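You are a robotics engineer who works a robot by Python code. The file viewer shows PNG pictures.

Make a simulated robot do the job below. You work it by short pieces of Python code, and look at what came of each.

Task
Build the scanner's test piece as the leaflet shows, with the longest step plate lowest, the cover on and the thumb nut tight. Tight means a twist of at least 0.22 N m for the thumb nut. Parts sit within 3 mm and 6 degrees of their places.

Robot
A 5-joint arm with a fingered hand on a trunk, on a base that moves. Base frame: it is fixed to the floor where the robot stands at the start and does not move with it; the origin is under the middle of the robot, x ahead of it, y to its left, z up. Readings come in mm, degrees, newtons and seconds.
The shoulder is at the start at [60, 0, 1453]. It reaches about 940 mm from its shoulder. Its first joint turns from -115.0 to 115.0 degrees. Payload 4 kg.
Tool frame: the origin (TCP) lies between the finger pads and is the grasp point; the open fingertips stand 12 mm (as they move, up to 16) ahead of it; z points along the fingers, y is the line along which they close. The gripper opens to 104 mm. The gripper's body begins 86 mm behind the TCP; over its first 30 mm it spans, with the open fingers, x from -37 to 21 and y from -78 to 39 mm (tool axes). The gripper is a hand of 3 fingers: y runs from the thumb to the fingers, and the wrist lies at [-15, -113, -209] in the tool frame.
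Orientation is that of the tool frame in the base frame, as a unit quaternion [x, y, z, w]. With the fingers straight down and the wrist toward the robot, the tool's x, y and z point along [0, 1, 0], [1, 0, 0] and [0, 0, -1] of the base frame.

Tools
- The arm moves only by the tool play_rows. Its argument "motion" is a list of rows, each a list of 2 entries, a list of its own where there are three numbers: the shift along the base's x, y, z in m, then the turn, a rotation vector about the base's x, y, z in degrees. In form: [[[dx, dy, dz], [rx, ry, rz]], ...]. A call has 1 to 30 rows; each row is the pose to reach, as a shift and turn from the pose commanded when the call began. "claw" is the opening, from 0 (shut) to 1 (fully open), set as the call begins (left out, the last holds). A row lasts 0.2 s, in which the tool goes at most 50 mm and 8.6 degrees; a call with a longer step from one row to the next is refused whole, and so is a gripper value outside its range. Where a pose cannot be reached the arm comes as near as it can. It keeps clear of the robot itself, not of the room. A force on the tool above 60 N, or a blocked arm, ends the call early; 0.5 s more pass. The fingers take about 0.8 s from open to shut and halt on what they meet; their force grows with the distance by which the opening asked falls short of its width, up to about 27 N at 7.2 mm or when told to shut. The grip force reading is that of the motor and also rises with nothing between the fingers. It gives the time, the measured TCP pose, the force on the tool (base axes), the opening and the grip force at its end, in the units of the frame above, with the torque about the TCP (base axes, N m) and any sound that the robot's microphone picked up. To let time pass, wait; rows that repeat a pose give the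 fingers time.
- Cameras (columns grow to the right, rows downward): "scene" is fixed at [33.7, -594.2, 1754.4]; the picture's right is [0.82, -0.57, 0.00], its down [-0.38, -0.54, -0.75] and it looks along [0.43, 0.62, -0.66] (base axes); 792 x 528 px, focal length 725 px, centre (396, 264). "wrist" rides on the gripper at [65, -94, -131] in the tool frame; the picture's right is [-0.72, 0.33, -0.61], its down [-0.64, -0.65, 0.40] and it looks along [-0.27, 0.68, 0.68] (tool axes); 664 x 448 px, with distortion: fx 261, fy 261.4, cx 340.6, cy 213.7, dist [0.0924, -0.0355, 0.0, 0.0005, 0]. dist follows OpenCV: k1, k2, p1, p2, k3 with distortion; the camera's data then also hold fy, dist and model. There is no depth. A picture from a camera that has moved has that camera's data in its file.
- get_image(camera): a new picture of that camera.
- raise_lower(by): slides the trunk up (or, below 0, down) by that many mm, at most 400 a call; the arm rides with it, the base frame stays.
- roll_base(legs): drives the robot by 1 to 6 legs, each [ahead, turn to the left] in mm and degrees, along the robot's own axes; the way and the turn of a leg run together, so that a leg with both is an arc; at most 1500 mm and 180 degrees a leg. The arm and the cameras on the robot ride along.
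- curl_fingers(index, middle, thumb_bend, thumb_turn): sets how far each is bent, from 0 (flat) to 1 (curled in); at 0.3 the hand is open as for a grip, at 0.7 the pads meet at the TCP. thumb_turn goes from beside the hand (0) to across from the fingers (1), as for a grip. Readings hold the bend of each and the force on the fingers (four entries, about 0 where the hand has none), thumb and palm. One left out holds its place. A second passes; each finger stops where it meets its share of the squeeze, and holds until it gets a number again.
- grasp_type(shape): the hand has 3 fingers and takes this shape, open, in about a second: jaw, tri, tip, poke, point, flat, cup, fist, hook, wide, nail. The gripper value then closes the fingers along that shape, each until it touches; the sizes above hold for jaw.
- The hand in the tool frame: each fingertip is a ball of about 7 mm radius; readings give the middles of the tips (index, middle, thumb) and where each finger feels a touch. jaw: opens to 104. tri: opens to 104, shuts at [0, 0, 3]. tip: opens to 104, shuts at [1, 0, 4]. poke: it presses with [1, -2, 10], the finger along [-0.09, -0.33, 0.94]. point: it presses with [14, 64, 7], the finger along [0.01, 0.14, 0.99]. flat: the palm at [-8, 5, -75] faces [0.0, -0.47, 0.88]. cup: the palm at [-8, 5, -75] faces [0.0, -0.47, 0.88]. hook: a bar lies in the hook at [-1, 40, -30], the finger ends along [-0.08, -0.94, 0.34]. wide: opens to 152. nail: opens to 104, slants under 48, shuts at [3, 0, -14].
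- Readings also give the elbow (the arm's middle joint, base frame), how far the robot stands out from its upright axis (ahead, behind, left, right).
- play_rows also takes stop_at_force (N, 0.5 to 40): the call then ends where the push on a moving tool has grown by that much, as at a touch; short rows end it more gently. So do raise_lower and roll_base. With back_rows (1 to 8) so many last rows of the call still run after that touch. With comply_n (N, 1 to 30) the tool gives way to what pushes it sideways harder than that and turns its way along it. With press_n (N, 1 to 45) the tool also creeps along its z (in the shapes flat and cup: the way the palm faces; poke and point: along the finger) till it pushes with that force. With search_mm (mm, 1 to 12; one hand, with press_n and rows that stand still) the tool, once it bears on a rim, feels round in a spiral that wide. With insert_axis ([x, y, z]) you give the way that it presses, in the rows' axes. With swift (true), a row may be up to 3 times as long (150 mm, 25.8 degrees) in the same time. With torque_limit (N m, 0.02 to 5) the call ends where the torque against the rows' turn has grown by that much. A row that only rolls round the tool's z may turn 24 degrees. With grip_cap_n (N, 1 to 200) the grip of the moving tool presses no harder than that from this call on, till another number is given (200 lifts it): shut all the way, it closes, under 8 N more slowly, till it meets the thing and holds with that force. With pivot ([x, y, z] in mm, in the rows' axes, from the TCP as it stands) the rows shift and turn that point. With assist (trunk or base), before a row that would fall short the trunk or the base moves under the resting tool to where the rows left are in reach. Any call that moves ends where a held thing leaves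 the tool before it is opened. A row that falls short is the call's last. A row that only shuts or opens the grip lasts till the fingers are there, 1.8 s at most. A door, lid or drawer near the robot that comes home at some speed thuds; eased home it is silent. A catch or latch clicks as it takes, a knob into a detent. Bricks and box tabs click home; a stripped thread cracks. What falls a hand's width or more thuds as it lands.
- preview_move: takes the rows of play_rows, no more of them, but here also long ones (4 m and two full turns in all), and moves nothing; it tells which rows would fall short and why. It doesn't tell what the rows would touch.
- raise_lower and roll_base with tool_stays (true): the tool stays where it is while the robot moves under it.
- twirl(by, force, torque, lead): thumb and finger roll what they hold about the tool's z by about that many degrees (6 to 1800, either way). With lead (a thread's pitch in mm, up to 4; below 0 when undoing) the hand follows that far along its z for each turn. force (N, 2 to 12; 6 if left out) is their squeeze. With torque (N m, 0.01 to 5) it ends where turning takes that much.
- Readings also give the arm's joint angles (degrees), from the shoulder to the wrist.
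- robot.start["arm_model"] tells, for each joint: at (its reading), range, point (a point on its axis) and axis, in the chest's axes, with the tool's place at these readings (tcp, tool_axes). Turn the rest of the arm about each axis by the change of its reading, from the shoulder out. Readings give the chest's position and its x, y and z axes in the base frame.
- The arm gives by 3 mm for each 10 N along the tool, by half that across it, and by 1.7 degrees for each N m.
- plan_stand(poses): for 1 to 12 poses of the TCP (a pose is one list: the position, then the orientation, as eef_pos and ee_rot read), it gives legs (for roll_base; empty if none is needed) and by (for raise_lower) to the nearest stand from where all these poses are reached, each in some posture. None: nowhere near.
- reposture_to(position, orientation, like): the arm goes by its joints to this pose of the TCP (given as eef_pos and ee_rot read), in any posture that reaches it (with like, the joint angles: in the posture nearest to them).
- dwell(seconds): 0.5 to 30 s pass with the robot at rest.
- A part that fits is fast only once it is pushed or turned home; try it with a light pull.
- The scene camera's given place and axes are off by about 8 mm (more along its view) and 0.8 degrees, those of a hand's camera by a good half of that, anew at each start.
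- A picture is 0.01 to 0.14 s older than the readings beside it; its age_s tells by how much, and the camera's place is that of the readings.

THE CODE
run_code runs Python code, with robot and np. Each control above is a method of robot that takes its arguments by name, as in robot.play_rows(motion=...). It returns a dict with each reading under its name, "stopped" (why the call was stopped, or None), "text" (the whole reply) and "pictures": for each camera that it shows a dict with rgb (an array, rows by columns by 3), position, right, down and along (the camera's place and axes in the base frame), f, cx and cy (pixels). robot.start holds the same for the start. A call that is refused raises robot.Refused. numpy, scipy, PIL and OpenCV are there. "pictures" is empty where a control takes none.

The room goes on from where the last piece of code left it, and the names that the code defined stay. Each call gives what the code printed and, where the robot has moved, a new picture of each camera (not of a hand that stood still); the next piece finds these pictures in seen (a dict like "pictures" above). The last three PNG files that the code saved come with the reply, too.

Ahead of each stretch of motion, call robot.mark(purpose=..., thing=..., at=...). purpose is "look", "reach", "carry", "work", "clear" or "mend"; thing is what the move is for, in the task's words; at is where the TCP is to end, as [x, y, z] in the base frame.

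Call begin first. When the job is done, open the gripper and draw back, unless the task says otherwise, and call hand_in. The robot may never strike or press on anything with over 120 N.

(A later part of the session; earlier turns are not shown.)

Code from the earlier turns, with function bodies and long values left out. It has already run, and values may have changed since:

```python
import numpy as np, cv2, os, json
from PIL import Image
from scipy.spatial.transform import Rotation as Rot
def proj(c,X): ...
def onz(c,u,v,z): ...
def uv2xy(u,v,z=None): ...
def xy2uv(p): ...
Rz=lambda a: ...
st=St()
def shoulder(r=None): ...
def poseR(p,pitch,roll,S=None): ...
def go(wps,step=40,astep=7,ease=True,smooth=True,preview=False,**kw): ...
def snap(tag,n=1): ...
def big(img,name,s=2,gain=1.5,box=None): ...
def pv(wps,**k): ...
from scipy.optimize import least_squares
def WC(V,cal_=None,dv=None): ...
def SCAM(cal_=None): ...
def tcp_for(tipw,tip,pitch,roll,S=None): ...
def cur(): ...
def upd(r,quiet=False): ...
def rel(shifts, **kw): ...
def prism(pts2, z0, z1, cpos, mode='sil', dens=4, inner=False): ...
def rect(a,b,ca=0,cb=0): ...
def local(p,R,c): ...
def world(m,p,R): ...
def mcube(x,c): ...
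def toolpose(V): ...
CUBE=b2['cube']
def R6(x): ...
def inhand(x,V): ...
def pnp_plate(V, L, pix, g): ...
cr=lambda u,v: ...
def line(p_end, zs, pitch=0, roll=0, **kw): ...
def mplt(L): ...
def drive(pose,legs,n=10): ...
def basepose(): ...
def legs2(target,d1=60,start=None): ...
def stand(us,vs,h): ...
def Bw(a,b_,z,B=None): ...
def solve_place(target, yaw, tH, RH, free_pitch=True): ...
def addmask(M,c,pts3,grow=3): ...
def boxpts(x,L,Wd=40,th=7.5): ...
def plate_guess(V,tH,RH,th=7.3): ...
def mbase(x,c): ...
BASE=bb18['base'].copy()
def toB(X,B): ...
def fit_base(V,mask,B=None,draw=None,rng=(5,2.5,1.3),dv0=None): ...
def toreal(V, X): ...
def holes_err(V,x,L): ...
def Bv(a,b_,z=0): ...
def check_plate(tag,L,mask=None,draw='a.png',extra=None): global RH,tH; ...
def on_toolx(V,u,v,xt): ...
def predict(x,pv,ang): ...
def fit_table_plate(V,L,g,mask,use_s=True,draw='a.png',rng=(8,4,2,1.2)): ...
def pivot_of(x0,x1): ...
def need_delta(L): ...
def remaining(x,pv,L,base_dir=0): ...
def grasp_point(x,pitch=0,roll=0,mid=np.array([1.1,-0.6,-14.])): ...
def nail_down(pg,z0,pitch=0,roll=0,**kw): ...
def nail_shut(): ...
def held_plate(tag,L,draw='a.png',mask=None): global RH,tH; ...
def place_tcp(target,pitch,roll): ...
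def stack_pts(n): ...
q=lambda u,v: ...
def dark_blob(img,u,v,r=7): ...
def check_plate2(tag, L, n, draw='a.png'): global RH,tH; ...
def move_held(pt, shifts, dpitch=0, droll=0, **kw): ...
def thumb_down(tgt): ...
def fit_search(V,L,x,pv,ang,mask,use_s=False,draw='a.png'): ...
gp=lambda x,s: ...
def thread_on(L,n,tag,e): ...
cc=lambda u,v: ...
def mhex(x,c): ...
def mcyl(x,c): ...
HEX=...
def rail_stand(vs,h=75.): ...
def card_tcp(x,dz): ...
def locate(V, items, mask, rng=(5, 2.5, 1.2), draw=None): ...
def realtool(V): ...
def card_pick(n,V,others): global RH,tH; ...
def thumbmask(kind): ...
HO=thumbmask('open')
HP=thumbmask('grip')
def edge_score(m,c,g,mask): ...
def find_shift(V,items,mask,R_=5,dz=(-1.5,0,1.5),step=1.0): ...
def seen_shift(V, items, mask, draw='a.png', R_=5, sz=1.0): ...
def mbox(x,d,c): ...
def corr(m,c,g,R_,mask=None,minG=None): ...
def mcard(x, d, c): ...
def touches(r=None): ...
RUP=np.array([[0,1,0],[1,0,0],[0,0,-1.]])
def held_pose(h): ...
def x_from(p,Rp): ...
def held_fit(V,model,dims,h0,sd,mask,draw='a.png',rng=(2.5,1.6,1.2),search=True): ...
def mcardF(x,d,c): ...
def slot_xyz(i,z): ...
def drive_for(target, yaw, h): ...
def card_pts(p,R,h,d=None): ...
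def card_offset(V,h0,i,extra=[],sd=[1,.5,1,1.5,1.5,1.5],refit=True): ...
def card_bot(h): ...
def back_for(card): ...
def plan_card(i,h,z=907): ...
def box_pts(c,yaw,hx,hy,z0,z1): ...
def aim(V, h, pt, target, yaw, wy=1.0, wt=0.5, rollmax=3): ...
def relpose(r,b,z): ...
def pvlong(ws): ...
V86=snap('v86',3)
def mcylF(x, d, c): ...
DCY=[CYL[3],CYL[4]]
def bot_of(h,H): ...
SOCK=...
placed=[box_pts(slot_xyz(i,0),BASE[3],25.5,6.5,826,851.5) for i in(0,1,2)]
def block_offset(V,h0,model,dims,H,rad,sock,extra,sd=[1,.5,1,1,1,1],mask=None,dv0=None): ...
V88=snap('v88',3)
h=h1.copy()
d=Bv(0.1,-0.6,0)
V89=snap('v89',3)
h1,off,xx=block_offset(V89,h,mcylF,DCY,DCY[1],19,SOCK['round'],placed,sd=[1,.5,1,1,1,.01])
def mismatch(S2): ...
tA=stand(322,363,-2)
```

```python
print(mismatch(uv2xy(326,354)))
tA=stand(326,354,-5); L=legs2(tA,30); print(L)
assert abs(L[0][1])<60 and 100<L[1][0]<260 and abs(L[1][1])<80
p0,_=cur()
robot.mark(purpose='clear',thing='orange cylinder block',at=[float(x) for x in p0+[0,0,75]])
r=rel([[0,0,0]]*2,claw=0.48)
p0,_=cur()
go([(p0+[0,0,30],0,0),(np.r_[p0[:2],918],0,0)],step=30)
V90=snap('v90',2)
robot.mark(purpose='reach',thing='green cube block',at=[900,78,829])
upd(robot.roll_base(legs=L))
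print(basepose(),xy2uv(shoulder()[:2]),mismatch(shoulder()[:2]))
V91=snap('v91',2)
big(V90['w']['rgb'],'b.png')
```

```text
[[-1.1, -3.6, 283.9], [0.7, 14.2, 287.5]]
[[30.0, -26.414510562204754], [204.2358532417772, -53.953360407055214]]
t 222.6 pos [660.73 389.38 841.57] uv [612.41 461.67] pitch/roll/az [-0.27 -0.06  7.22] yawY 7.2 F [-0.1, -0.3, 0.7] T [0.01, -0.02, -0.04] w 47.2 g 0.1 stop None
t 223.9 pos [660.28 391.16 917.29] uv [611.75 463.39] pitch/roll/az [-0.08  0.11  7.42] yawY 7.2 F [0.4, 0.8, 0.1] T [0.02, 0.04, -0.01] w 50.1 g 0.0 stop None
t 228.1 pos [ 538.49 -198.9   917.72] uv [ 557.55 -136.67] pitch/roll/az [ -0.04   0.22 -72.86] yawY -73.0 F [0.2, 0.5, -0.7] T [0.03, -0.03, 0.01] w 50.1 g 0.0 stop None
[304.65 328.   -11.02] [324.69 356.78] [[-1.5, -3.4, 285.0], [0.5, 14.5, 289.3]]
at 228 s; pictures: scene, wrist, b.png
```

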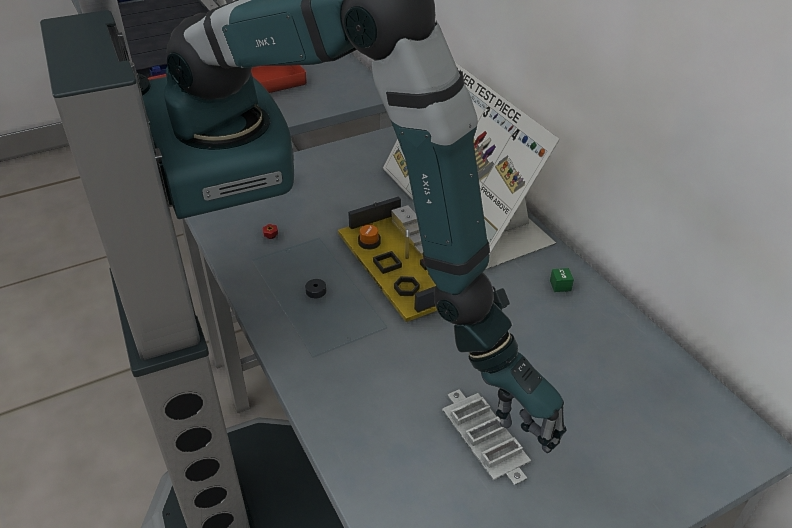

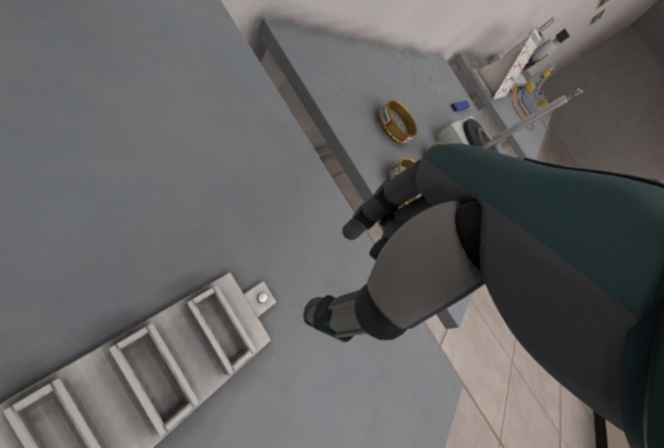

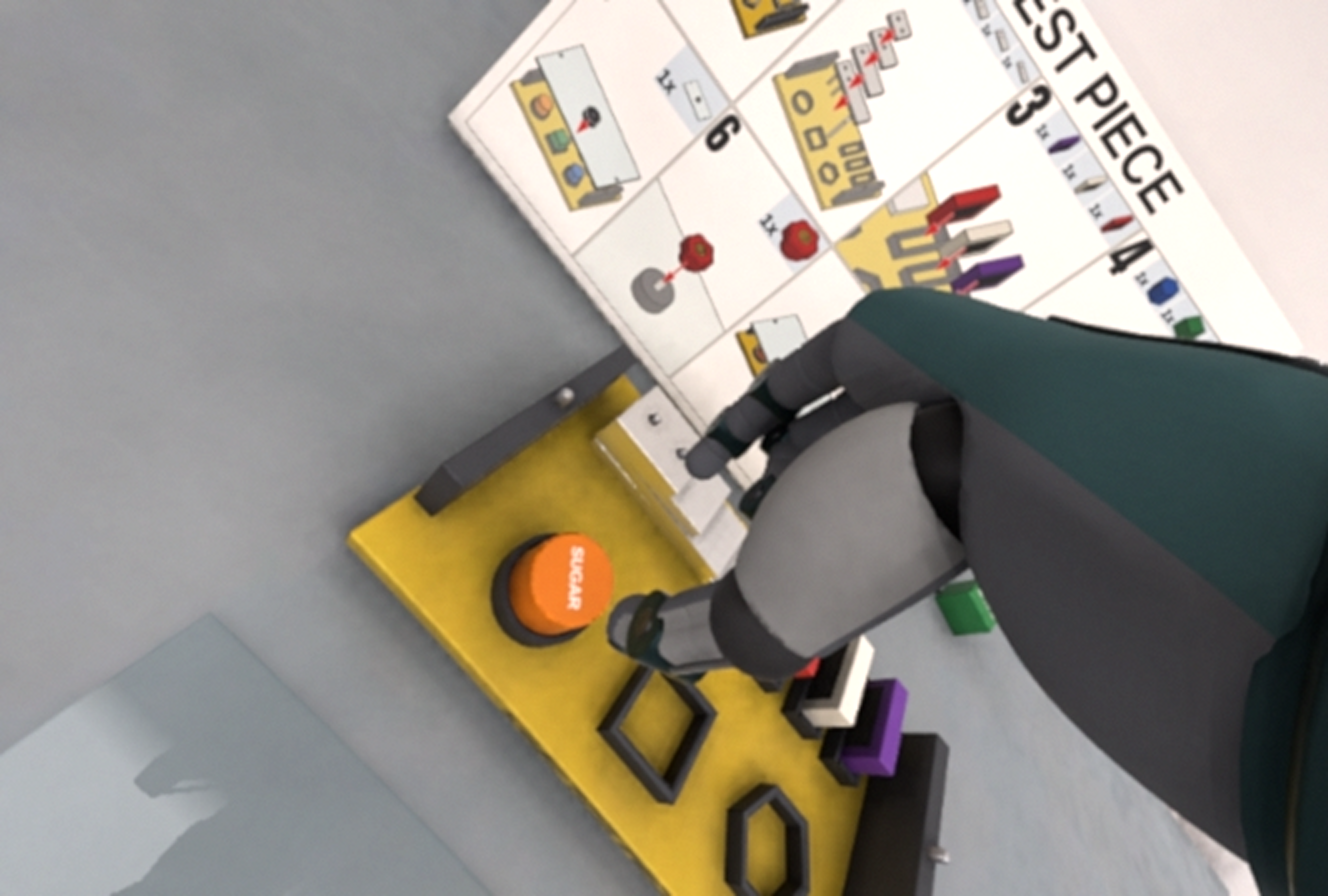

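```python
p0,_=cur()
hv=np.r_[CUBE[:2],872]
S=shoulder()
def polar(r,bdeg,z): return np.r_[S[:2]+r*np.array([np.cos(np.radians(bdeg)),np.sin(np.radians(bdeg))]),z]
wps=[(polar(560,-50,908),0,1.5),(polar(580,-32,890),0,3),(hv,0,3)]
print(pv(wps,step=40))
go(wps,step=40,claw=0.5)
V92=snap('v92',3)
s=seen_shift(V92,[(mcube,CUBE)],HO,R_=7)
p,R=toolpose(V92); print(p,cur()[0]); top=np.r_[CUBE[:2],CUBE[2]+CUBE[5]]; ct=R.T@(top+s-p); print('top in tool',ct)
```

```text
every row is in reach
t 231.2 pos [900.32  76.7  872.51] uv [885.85 178.12] pitch/roll/az [ -0.37   2.87 -25.82] yawY -28.1 F [0.4, -0.2, -0.5] T [0.05, -0.01, 0.02] w 51.2 g 0.0 stop None
s [ 0.4   0.67 -0.82] sd [0.14 0.24 0.42]
[('v92w', 23, 0.09)]
[899.33  76.63 872.24] [900.32  76.7  872.51]
top in tool [ 0.94  0.03 40.99]
at 231 s; pictures: scene, wrist, a.png
```

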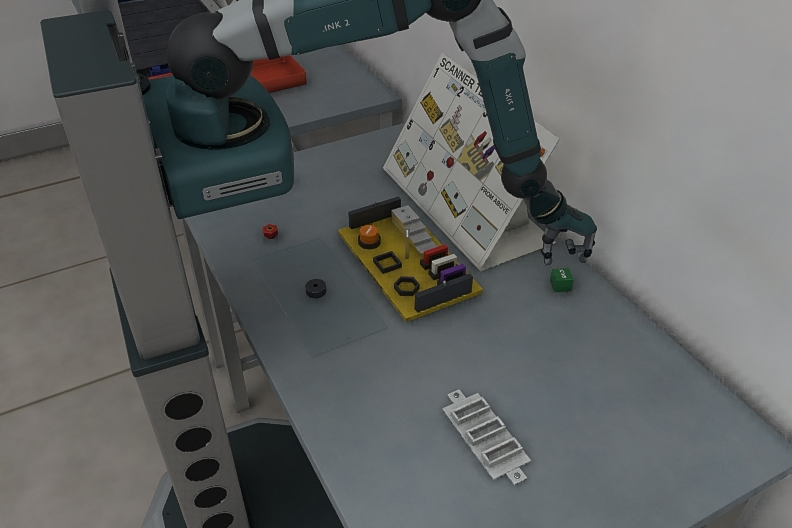

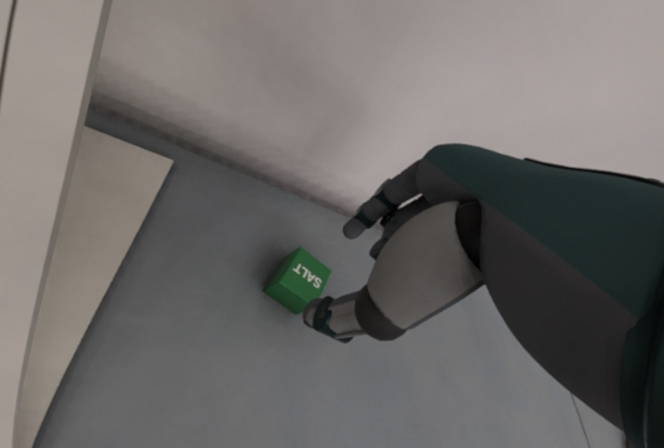

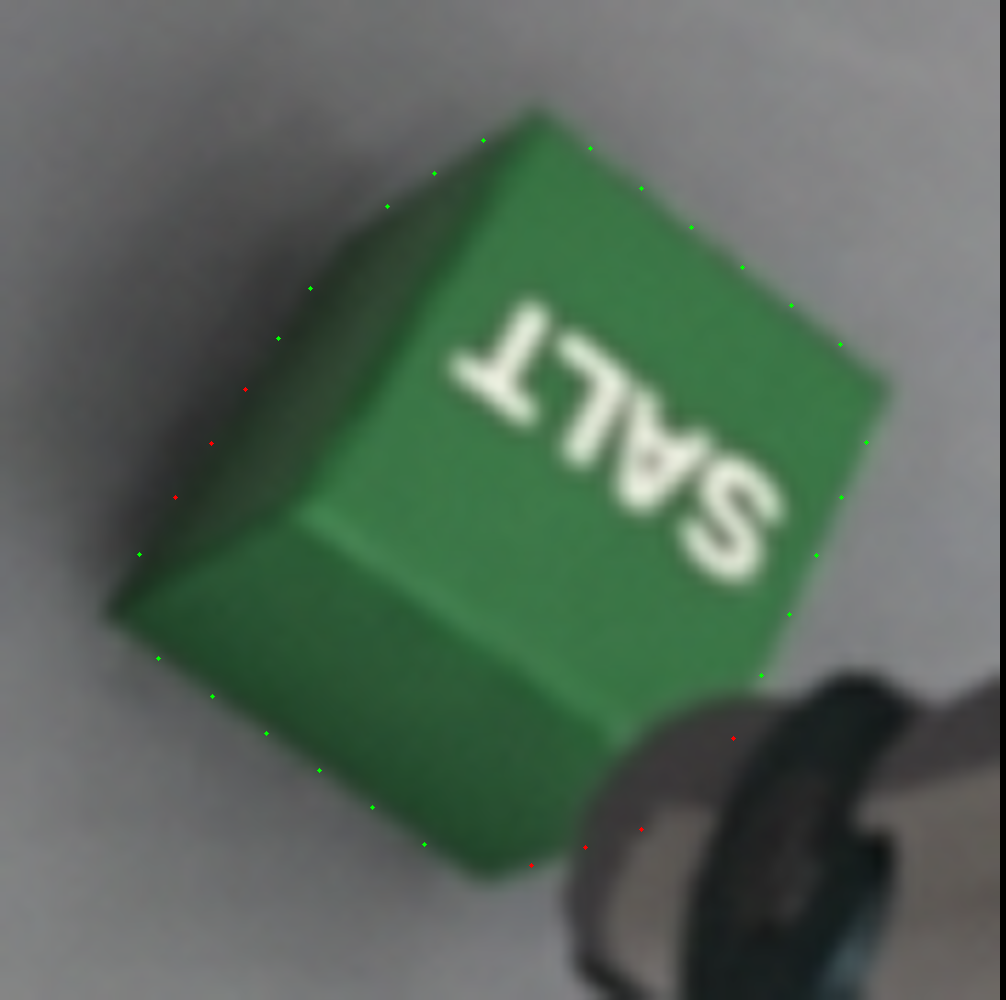

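```python
c=WC(V92); print(xy2uv(c['position'][:2]),c['position'][2])
def ray_(c,u,v):
    X=onz(c,u,v,c['position'][2]-100); d=X-c['position']; return d/np.linalg.norm(d)
def UV3(X): return np.r_[xy2uv(X[:2]),X[2]]
C=UV3(c['position']); E=[]
for px in((100,45),(83,130),(55,290),(22,440)):
    d=UV3(c['position']+ray_(c,*px))-C
    t=(770+(C[2]-801)*0.57-C[0])/(d[0]-0.57*d[2]); E.append(C+t*d); print(px,C+t*d)
E=np.array(E); e=(E[0]-E[-1]); e/=np.linalg.norm(e)
for dz in(0,-20,-43):
    w=C+[0,0,dz]-E[-1]; print(dz,np.linalg.norm(w-(w@e)*e))
big(V91['s']['rgb'],'a.png',s=6,box=(420,250,540,370))
```

```text
[819.95 271.46] 1005.3804436614835
(100, 45) [863.31 289.8  964.7 ]
(83, 130) [856.04 289.59 951.95]
(55, 290) [836.26 287.97 917.25]
(22, 440) [801.35 288.21 856.01]
0 60.7071839772607
-20 51.284623755329605
-43 40.73359396449147
at 231 s; pictures: a.png
```

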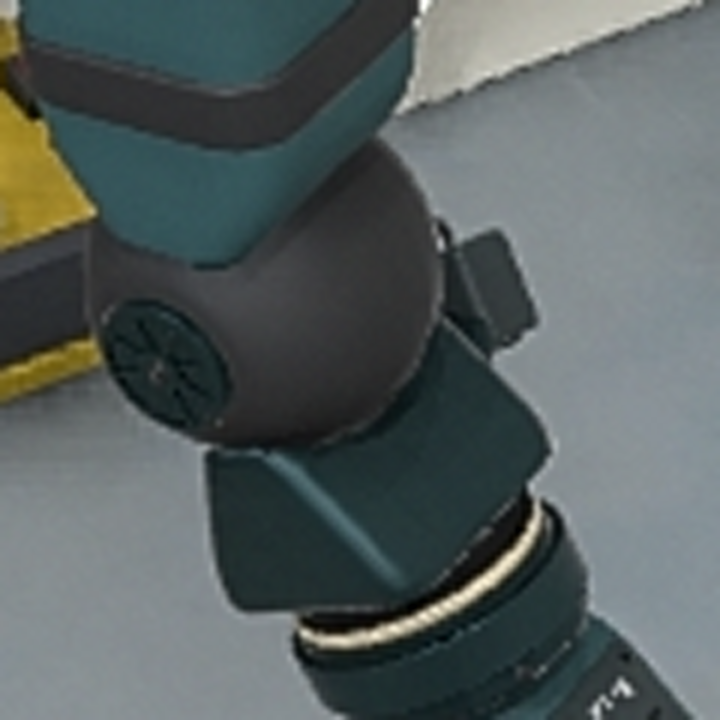

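```python
dd=R@(ct-[0,-0.6,-2.8]); p0,_=cur()
go([(p0+dd*[1,1,0.5],0,3),(p0+dd,0,3)],step=20,claw=0.46)
V93=snap('v93',3)
s=seen_shift(V93,[(mcube,CUBE)],HO|HP,R_=7)
p,R=toolpose(V93); print(p,cur()[0]); ct=R.T@(top+s-p); print('top in tool',ct)
```

```text
t 232.5 pos [900.88  79.14 828.8 ] uv [886.13 180.61] pitch/roll/az [  0.21   3.08 -25.54] yawY -28.1 F [0.6, -0.1, 0.0] T [0.01, 0.01, 0.0] w 47.1 g 0.0 stop None
s [ 0.4   0.25 -0.44] sd [0.15 0.24 0.31]
[('v93w', 22, 0.07)]
[899.94  79.03 829.27] [900.88  79.14 828.8 ]
top in tool [-0.47  0.52 -2.43]
at 232 s; pictures: scene, wrist, a.png
```

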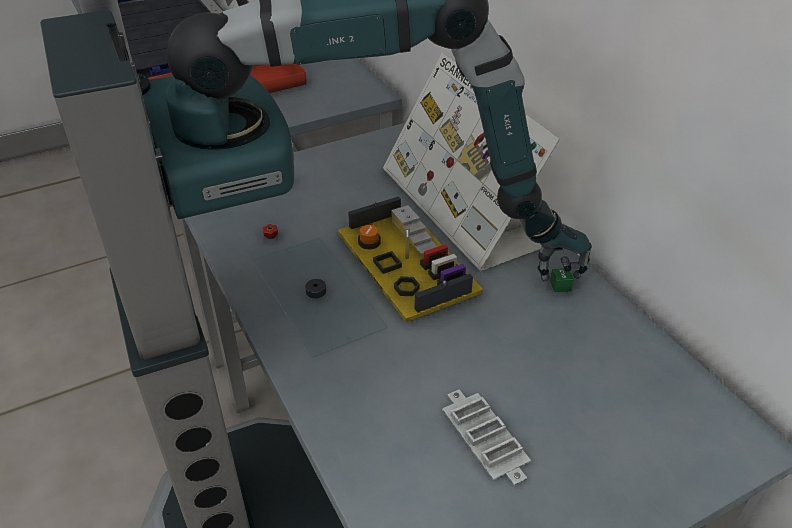

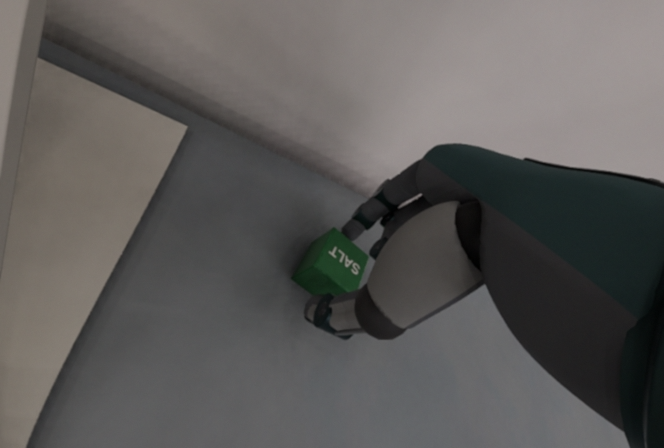

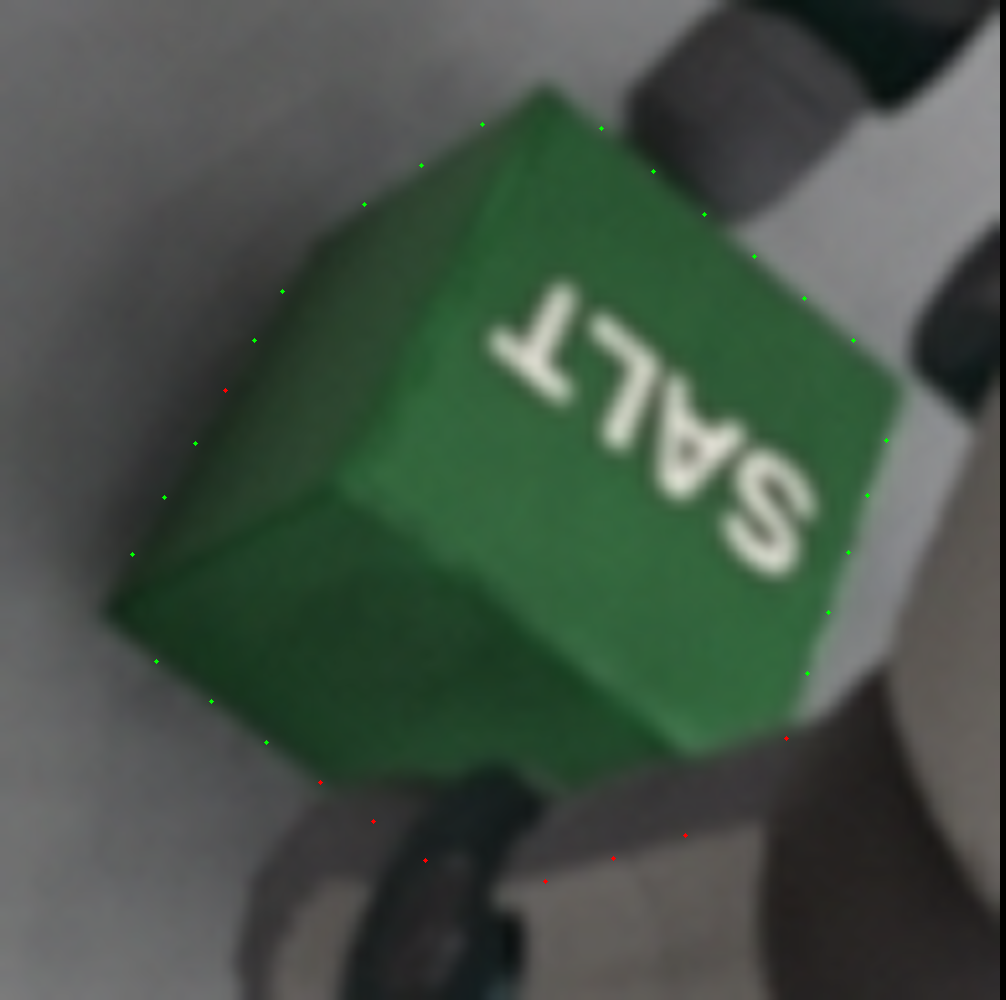

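```python
def side(V,name,x=3,s=8,cam=None):
    c=SCAM() if cam is None else cam; p,R=V['p'],V['R']
    ys=np.arange(-70,70,1/s); zs=np.arange(-110,35,1/s); Y,Z=np.meshgrid(ys,zs)
    X=p+np.stack([np.full_like(Y,x),Y,Z],-1).reshape(-1,3)@R.T; q=proj(c,X).reshape(*Y.shape,2).astype(np.float32)
    im=np.clip(cv2.remap(V['s']['rgb'].astype(np.float32),q[...,0],q[...,1],cv2.INTER_CUBIC)*1.8,0,255).astype(np.uint8).copy()
    for y in range(-60,70,10): cv2.line(im,((y+70)*s,0),((y+70)*s,im.shape[0]),(255,255,0) if y==40 else (200,200,200),1); cv2.putText(im,str(y),((y+70)*s+2,12),0,.45,(255,255,0))
    for z in range(-100,35,10): cv2.line(im,(0,(z+110)*s),(im.shape[1],(z+110)*s),(200,200,200),1); cv2.putText(im,str(z),(0,(z+110)*s-2),0,.45,(255,255,0))
    Image.fromarray(im).save(name)
side(V86,'a.png',x=0,s=7)
big(V86['s']['rgb'],'b.png',s=9,gain=1.8,box=(345,300,445,405))
print(V86['r']['fingertips'])
```

```text
[[-0.5, 22.3, 3.9], [-8.7, -3.4, -49.0], [0.4, -25.5, 3.0]]
at 232 s; pictures: a.png, b.png
```

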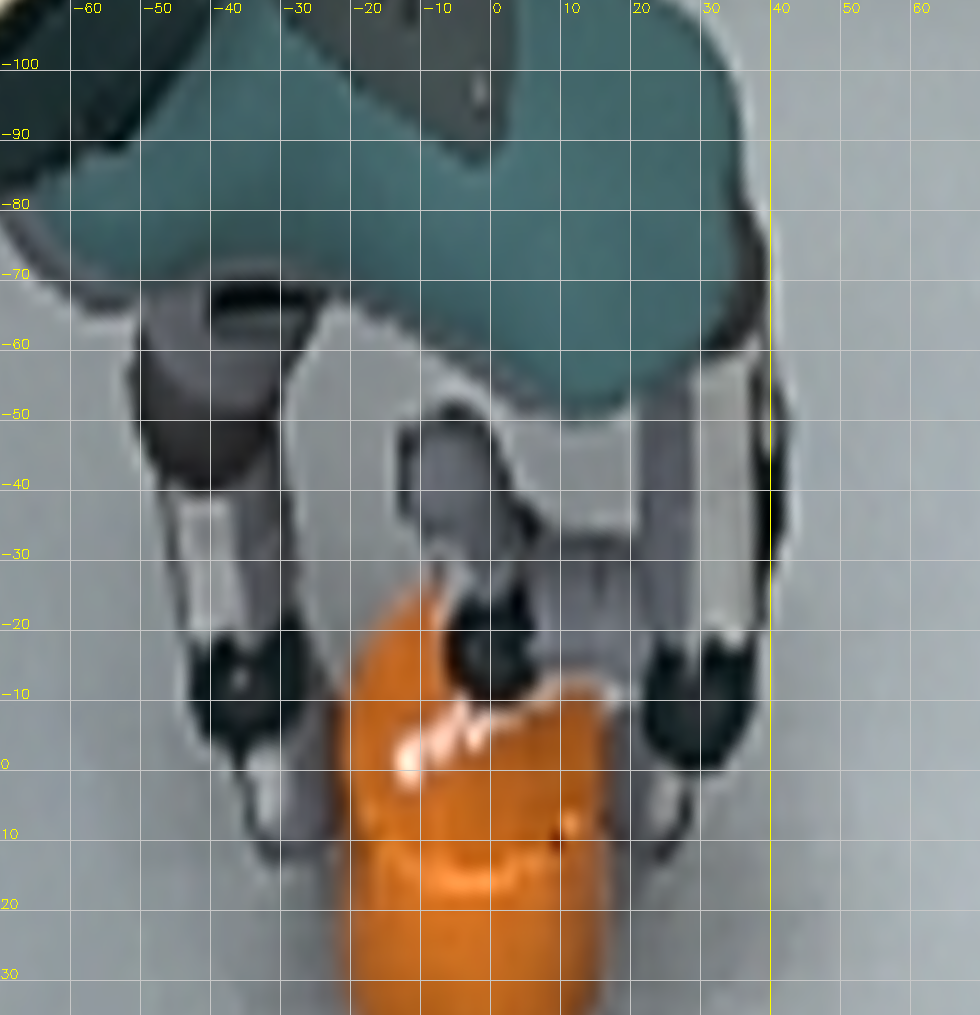

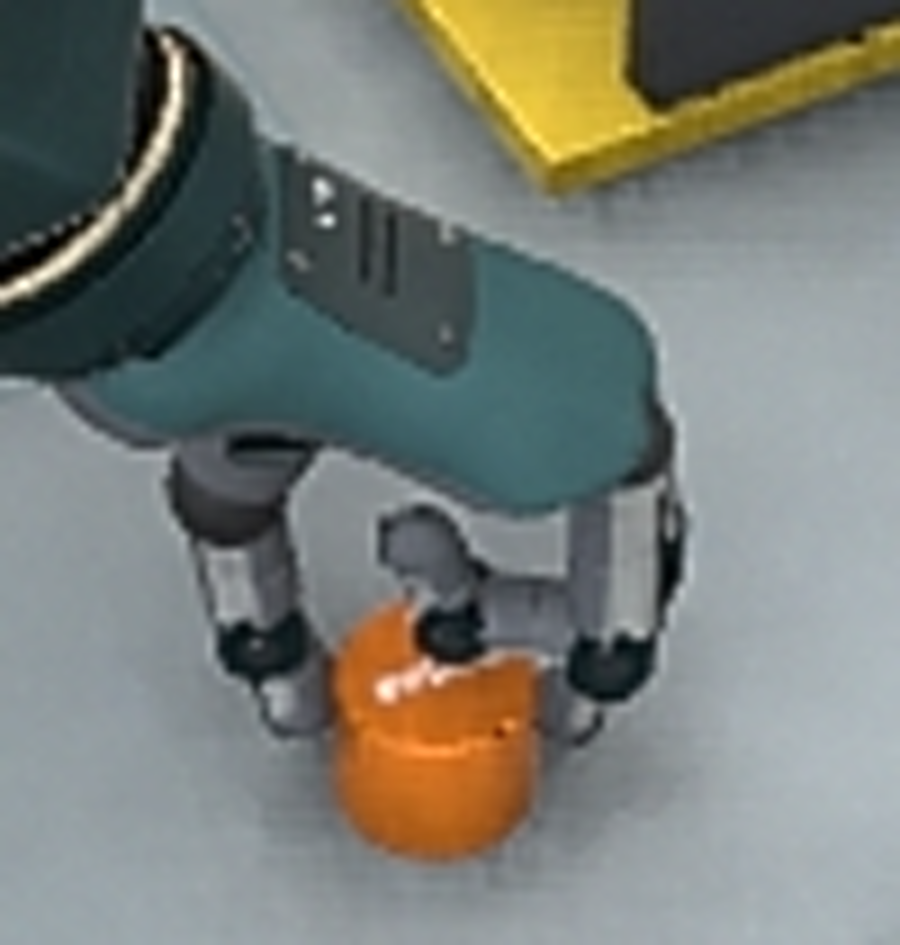

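```python
big(V86['w']['rgb'],'a.png',s=8,gain=2.5,box=(325,140,445,260))
big(V88['s']['rgb'],'b.png',s=12,gain=2,box=(330,165,410,255))
tg=SOCK['square']
for pi_ in(0,9,12):
    print(pi_,pv([(np.r_[CUBE[:2],880],pi_,3),(np.r_[uv2xy(740,190),895],pi_,3),(np.r_[uv2xy(625,245),895],pi_,3),(np.r_[uv2xy(600,340),885],pi_,2),(tg+[0,0,40],pi_,2),(tg+[0,0,15],pi_,2)],step=40))
```

```text
0 every row is in reach
9 every row is in reach
12 every row is in reach
at 232 s; pictures: scene, wrist, a.png, b.png
```

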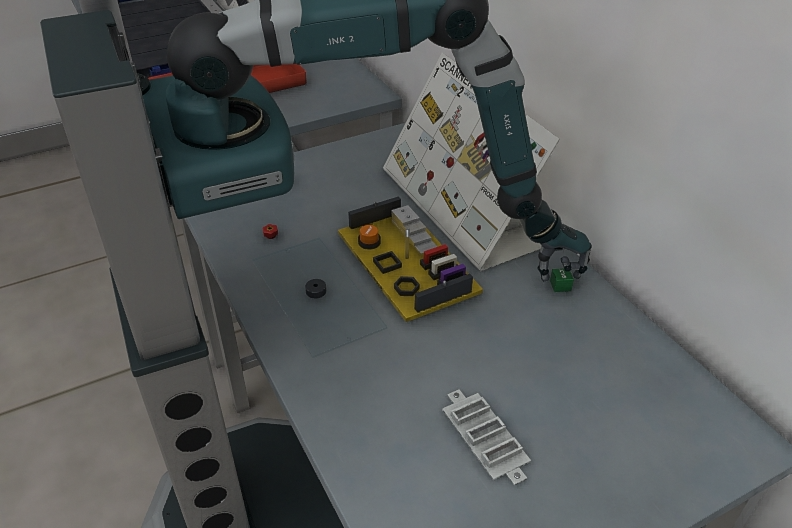

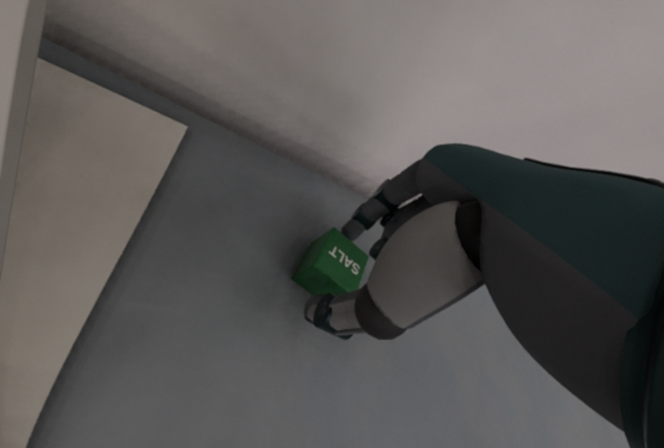

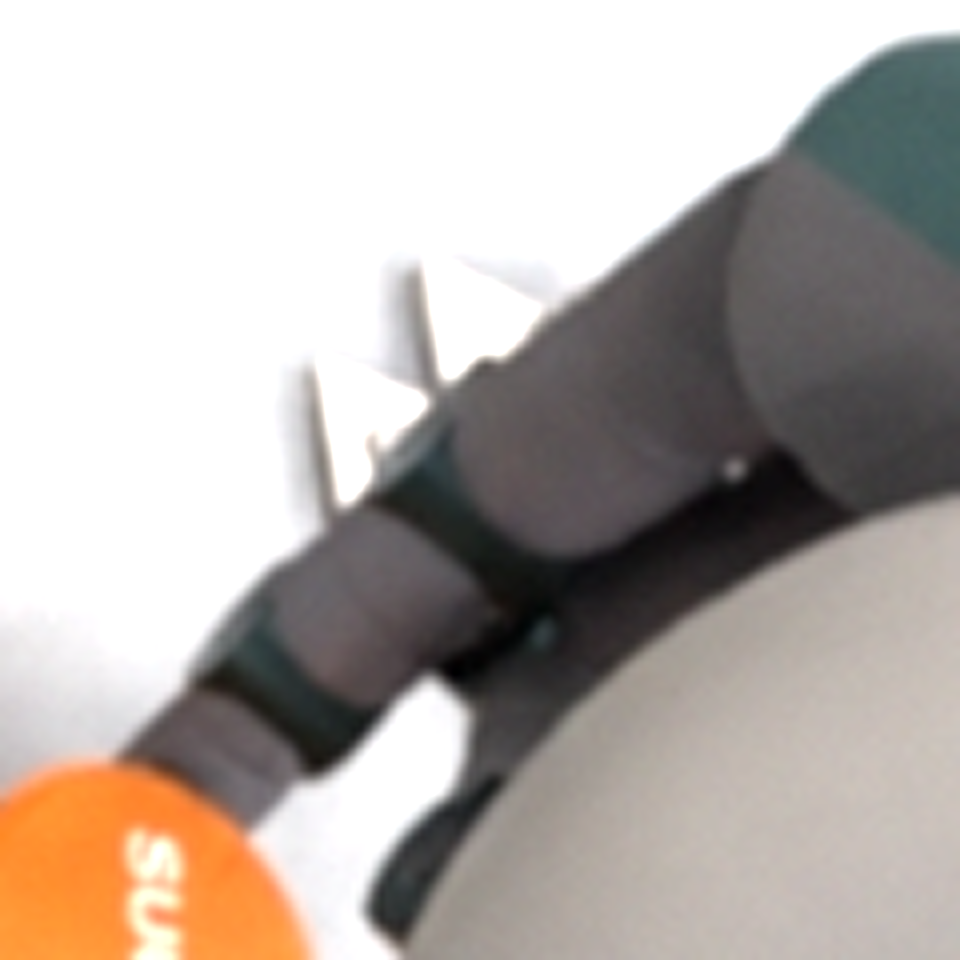

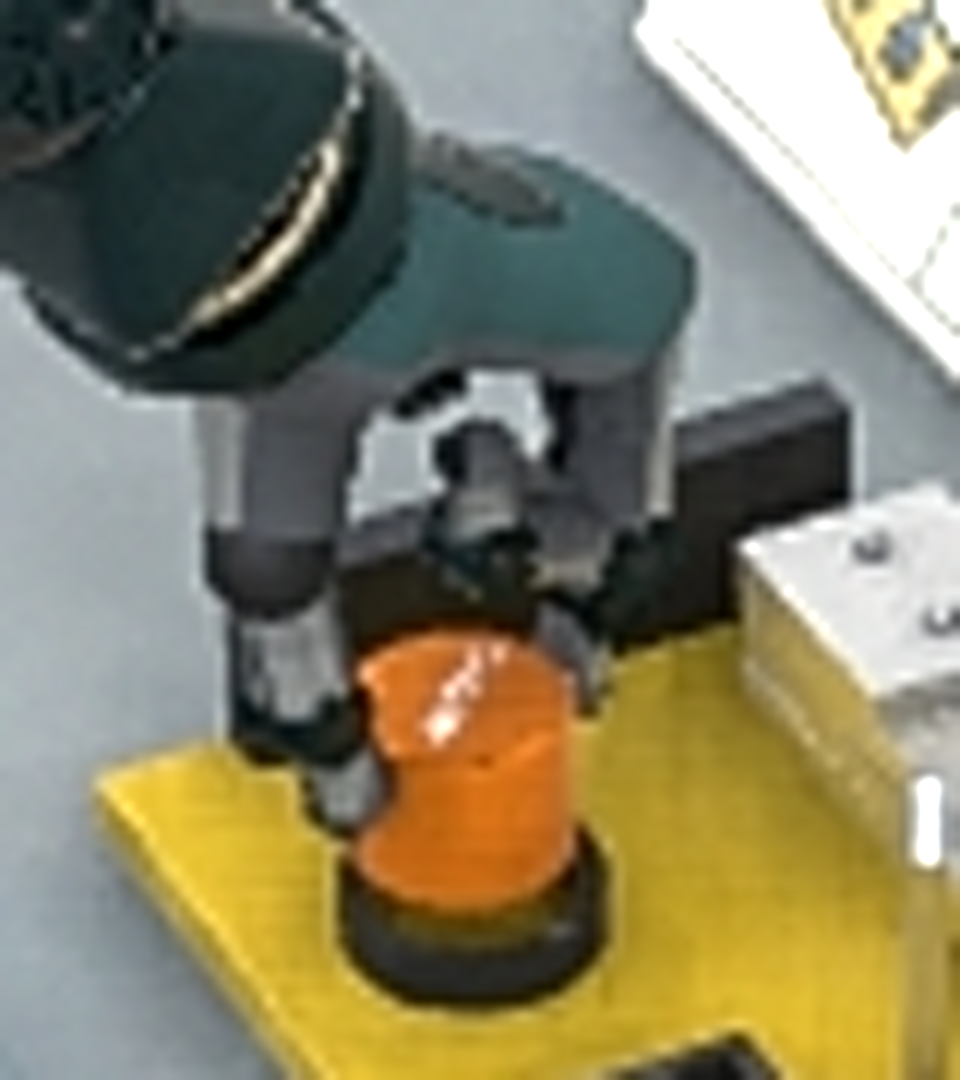

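```python
c=WC(V86); p,R=toolpose(V86)
def in_tool_on_y(px,y):
    d=R.T@ray_(c,*px); o=R.T@(c['position']-p); return o+d*(y-o[1])/d[1]
for y in(34,36.5,39): print('PIP',in_tool_on_y((386.3,202.5),y))
for y in(26,29): print('DIP',in_tool_on_y((360.6,225.6),y))
sc=SCAM()
def sc_on_x(px,x):
    X=onz(sc,*px,800); d=R.T@(X-sc['position']); o=R.T@(sc['position']-p); return o+d*(x-o[0])/d[0]
print('cyl top',sc_on_x((345+437/9-.5,300+668/9-.5),-0.5))
for x in(-10,-14,-18,-22): print('mid PIP',sc_on_x((345+610/9-.5,300+660/9-.5),x),'mid tip',sc_on_x((345+415/9-.5,300+545/9-.5),-8.7))
for x in(3,7): print('idx PIP edge',sc_on_x((345+685/9-.5,300+540/9-.5),x))
```

```text
PIP [  3.9   34.   -34.85]
PIP [  2.68  36.5  -33.01]
PIP [  1.46  39.   -31.17]
DIP [  2.47  26.   -11.47]
DIP [ 0.87 29.   -8.54]
cyl top [-0.5  -1.45 -9.37]
mid PIP [-10.    30.31 -24.13] mid tip [ -8.7   -5.49 -52.3 ]
mid PIP [-14.    30.24 -28.78] mid tip [ -8.7   -5.49 -52.3 ]
mid PIP [-18.    30.18 -33.42] mid tip [ -8.7   -5.49 -52.3 ]
mid PIP [-22.    30.12 -38.07] mid tip [ -8.7   -5.49 -52.3 ]
idx PIP edge [  3.    43.3  -42.75]
idx PIP edge [  7.    43.43 -38.28]
at 232 s; pictures: none, as the robot has not moved
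```

```python
p0,R0=cur(); Xtop=p0+R0@ct
tg=tcp_for(Xtop-[0,0,7.3],[-3.5,-1.0,3.5],10,3); print(tg-p0)
go([(tg,10,3)],astep=4)
V94=snap('v94',3)
s=seen_shift(V94,[(mcube,CUBE)],HO|HP,R_=7)
p,R=toolpose(V94); ct=R.T@(top+s-p); print('top in tool',ct,'pinch point in tool',R.T@(top+s-[0,0,7.3]-p))
T=np.array(st.r['fingertips']); print('tip depths below top',(top+s)[2]-(p+T@R.T)[:,2])
```

```text
[ 2.08  2.09 -1.13]
t 233.5 pos [904.04  81.09 826.8 ] uv [889.05 182.91] pitch/roll/az [ 10.21   3.14 -25.29] yawY -27.9 F [0.1, -0.6, 0.4] T [-0.01, 0.0, -0.03] w 47.5 g 0.2 stop None
s [ 1.05  0.46 -1.27] sd [0.27 0.31 0.33]
[('v94w', 19, 0.08)]
top in tool [-3.03  0.03 -4.44] pinch point in tool [-3.33 -1.26  2.74]
tip depths below top [  2.47 -41.    13.09]
at 234 s; pictures: scene, wrist, a.png
```

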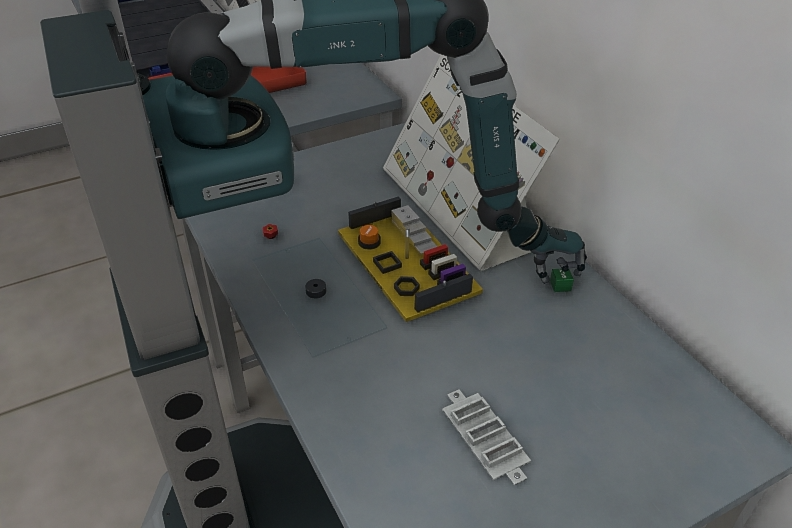

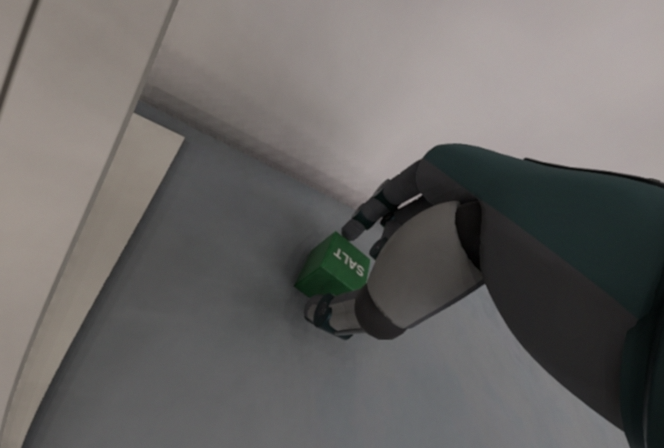

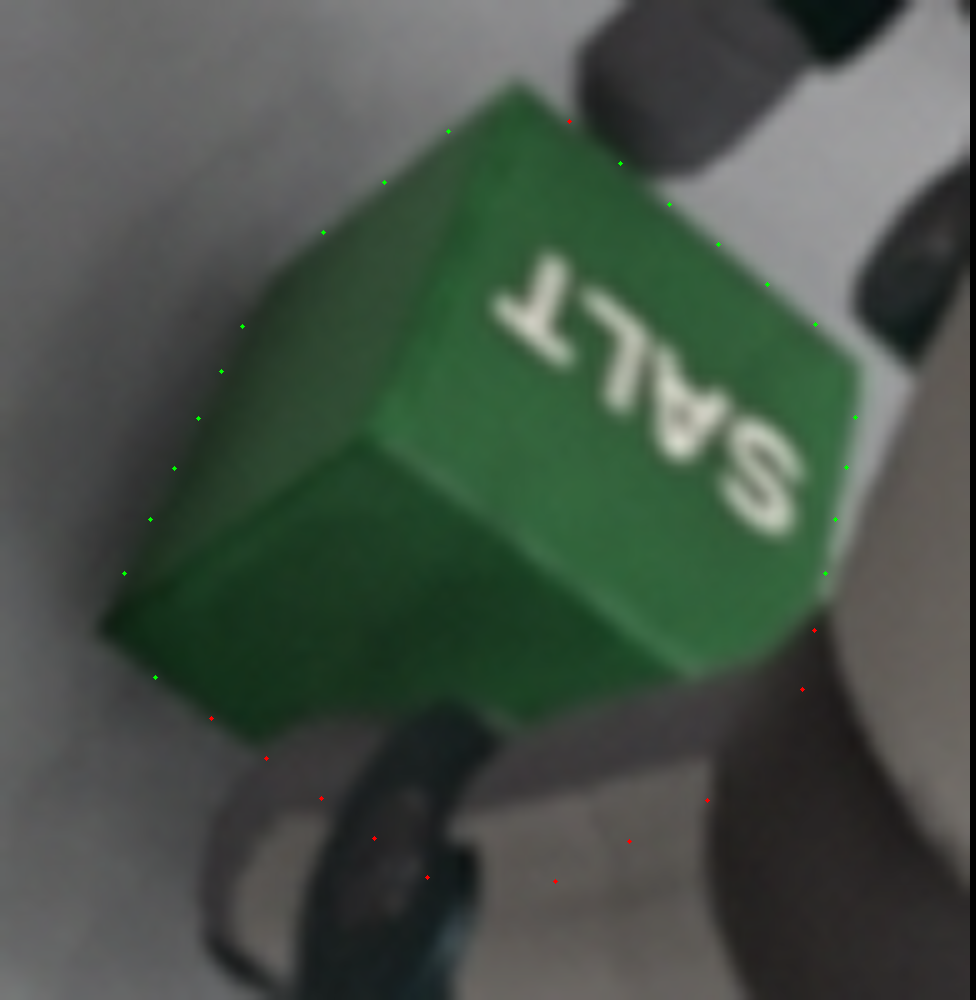

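```python
r=rel([[0,0,0]]*4,claw=0,grip_cap_n=10)
V95=snap('v95',3)
def mcubeF(x,d,c):
    R=R6(x); return world(prism(rect(d[0],d[0]),-d[1],0,local(x[:3],R,c),'vis',8),x[:3],R)
DCU=[CUBE[4],CUBE[5]]
def h_from(V,top_tool,yaw):
    p,R=toolpose(V); Rh=R.T@Rz(yaw); return np.r_[top_tool,np.degrees(Rot.from_matrix(Rh@RUP.T).as_rotvec())]
h=h_from(V94,ct,CUBE[3]); print(h)
HB=HP.copy(); HB=HB.astype(np.uint8); cv2.fillConvexPoly(HB,np.int32([[308,292],[322,281],[340,282],[368,274],[385,335],[345,335],[310,315]]),1); HB=HB>0
h1=held_fit(V95,mcubeF,DCU,h,[1,1,1,1,1,2],HB,draw='a.png',search=False)
```

```text
t 235.6 pos [904.28  80.99 826.8 ] uv [889.3  182.84] pitch/roll/az [ 10.18   3.16 -25.3 ] yawY -27.9 F [0.0, 0.0, -1.1] T [0.02, 0.0, 0.0] w 31.2 g 10.0 stop None
   ['mean force: [-0.14, 0.15, -0.1]', 'touch: [[-0.1, 16.0, 2.6], -, [0.3, -18.6, 3.2]]']
[-3.03  0.03 -4.44 10.11 -2.42  1.22]
h [-3.2  -1.03 -4.6   8.41 -2.86  1.63] sd [0.27 0.35 0.47 0.4  0.43 0.29]
[('v95w', 27, 0.17)]
at 236 s; pictures: scene, wrist, a.png
```

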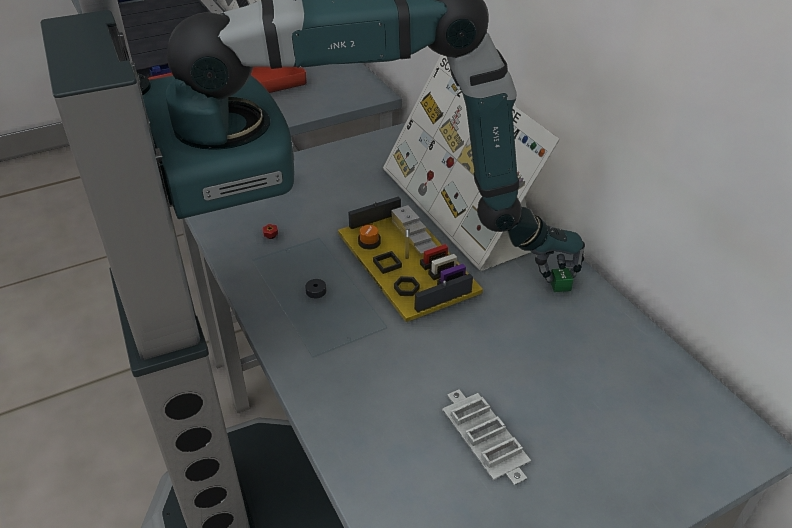

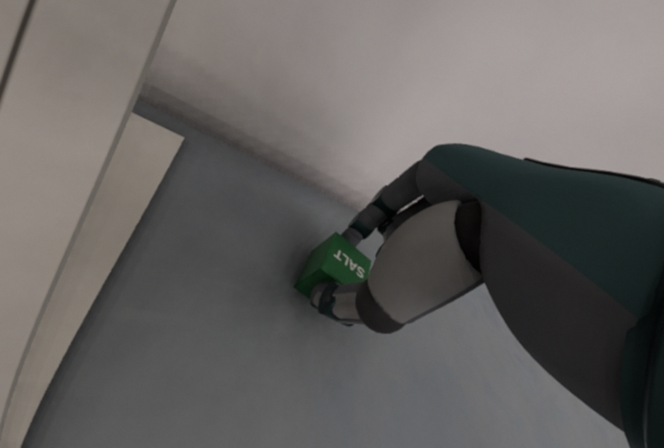

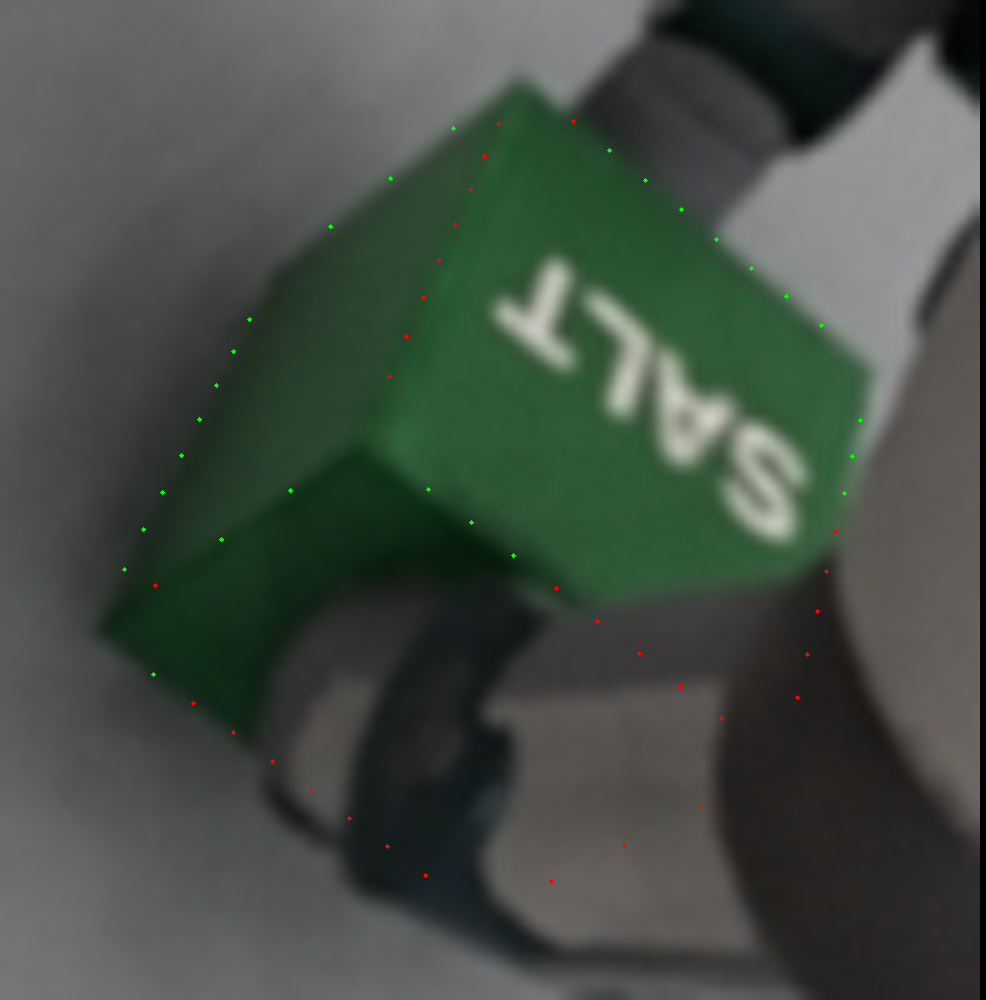

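```python
def mcubeS(x,d,c):
    R=R6(x); return world(prism(rect(d[0],d[0]),-d[1],0,local(x[:3],R,c),'sil',9),x[:3],R)
h=held_fit(V95,mcubeS,DCU,h,[1,1,1,.3,.3,1],HB,draw=None,search=False)
def pose_for(h,pt,target,yaw,m=None,wy=1.0,wt=0.5,x0=(0,0)):
    Rh=held_pose(h)[1]
    def f(x):
        R=poseR(x[:3],x[3],x[4])[0]; X=x[:3]+R@pt; xx=x_from(X,R@Rh); mm=m or 360
        return np.r_[(X-target)*10,wy*((xx[3]-yaw+mm/2)%mm-mm/2),wt*xx[4:6]]
    so=least_squares(f,np.r_[target+[0,0,25],x0]); print('pose',so.x,'left: yaw',so.fun[3]/wy,'tilt',so.fun[4:6]/wt); return so.x[:3],so.x[3],so.x[4]
tg,pi_,ro_=pose_for(h,bot_of(h,DCU[1]),SOCK['square']+Bv(-3,0,13),BASE[3],90,wt=1.0,x0=(10,2))
p0,_=cur()
wps=[(p0+[0,0,20],10,3),(np.r_[uv2xy(850,186),885],10,3),(np.r_[uv2xy(730,200),897],10,3),(np.r_[uv2xy(622,250),897],10,2),(np.r_[uv2xy(592,335),886],pi_,ro_),(tg+Bv(-5,0,8),pi_,ro_),(tg,pi_,ro_)]
print(pv(wps,step=32))
robot.mark(purpose='carry',thing='green cube block',at=[float(x) for x in tg+Bv(3,0,-25)])
go(wps,step=32)
V96=snap('v96',3)
placed=[box_pts(slot_xyz(i,0),BASE[3],25.5,6.5,826,851.5) for i in(0,1,2)]+[np.array([SOCK['round']+[19.5*np.cos(a),19.5*np.sin(a),z] for a in np.arange(0,6.28,.4) for z in(0,19)])]
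h1,off,xx=block_offset(V96,h,mcubeS,DCU,DCU[1],24,SOCK['square'],placed,sd=[1,.7,1,1,1,1.5],mask=HB)
```

```text
h [-3.22 -0.87 -5.08 10.1  -2.4   1.64] sd [0.2  0.32 0.4  0.3  0.28 0.41]
[('v95w', 25, 0.15)]
pose [646.95 313.61 865.72  10.16   1.9 ] left: yaw -0.713913412781892 tilt [-0.85  0.07]
every row is in reach
t 239.3 pos [648.22 313.48 865.23] uv [608.56 384.85] pitch/roll/az [ 9.99  2.06 -4.12] yawY -5.8 F [-0.6, -0.1, -0.8] T [0.02, -0.02, -0.02] w 28.5 g 10.2 stop None
   ['touch: [[0.1, 16.2, 2.5], -, [-1.6, -18.3, 4.3]]']
h [-2.55 -1.2  -5.1  10.14 -3.01  1.11] sd [0.35 0.36 0.42 0.91 0.65 0.65]
[('v96w', 24, 0.21)]
dv_v96 [ 1.93  0.4  -0.09  0.05 -0.06  0.04] sd [0.23 0.21 0.07 0.05 0.06 0.03]
[('v96w', 125, 0.19)]
top-sock [-1.95 -0.18 43.44] bot-sock [-2.03 -0.9  12.99] yaw -0.3610847592395743 tilt [-1.33  0.3 ]
at 239 s; pictures: scene, wrist, a.png, b.png
```

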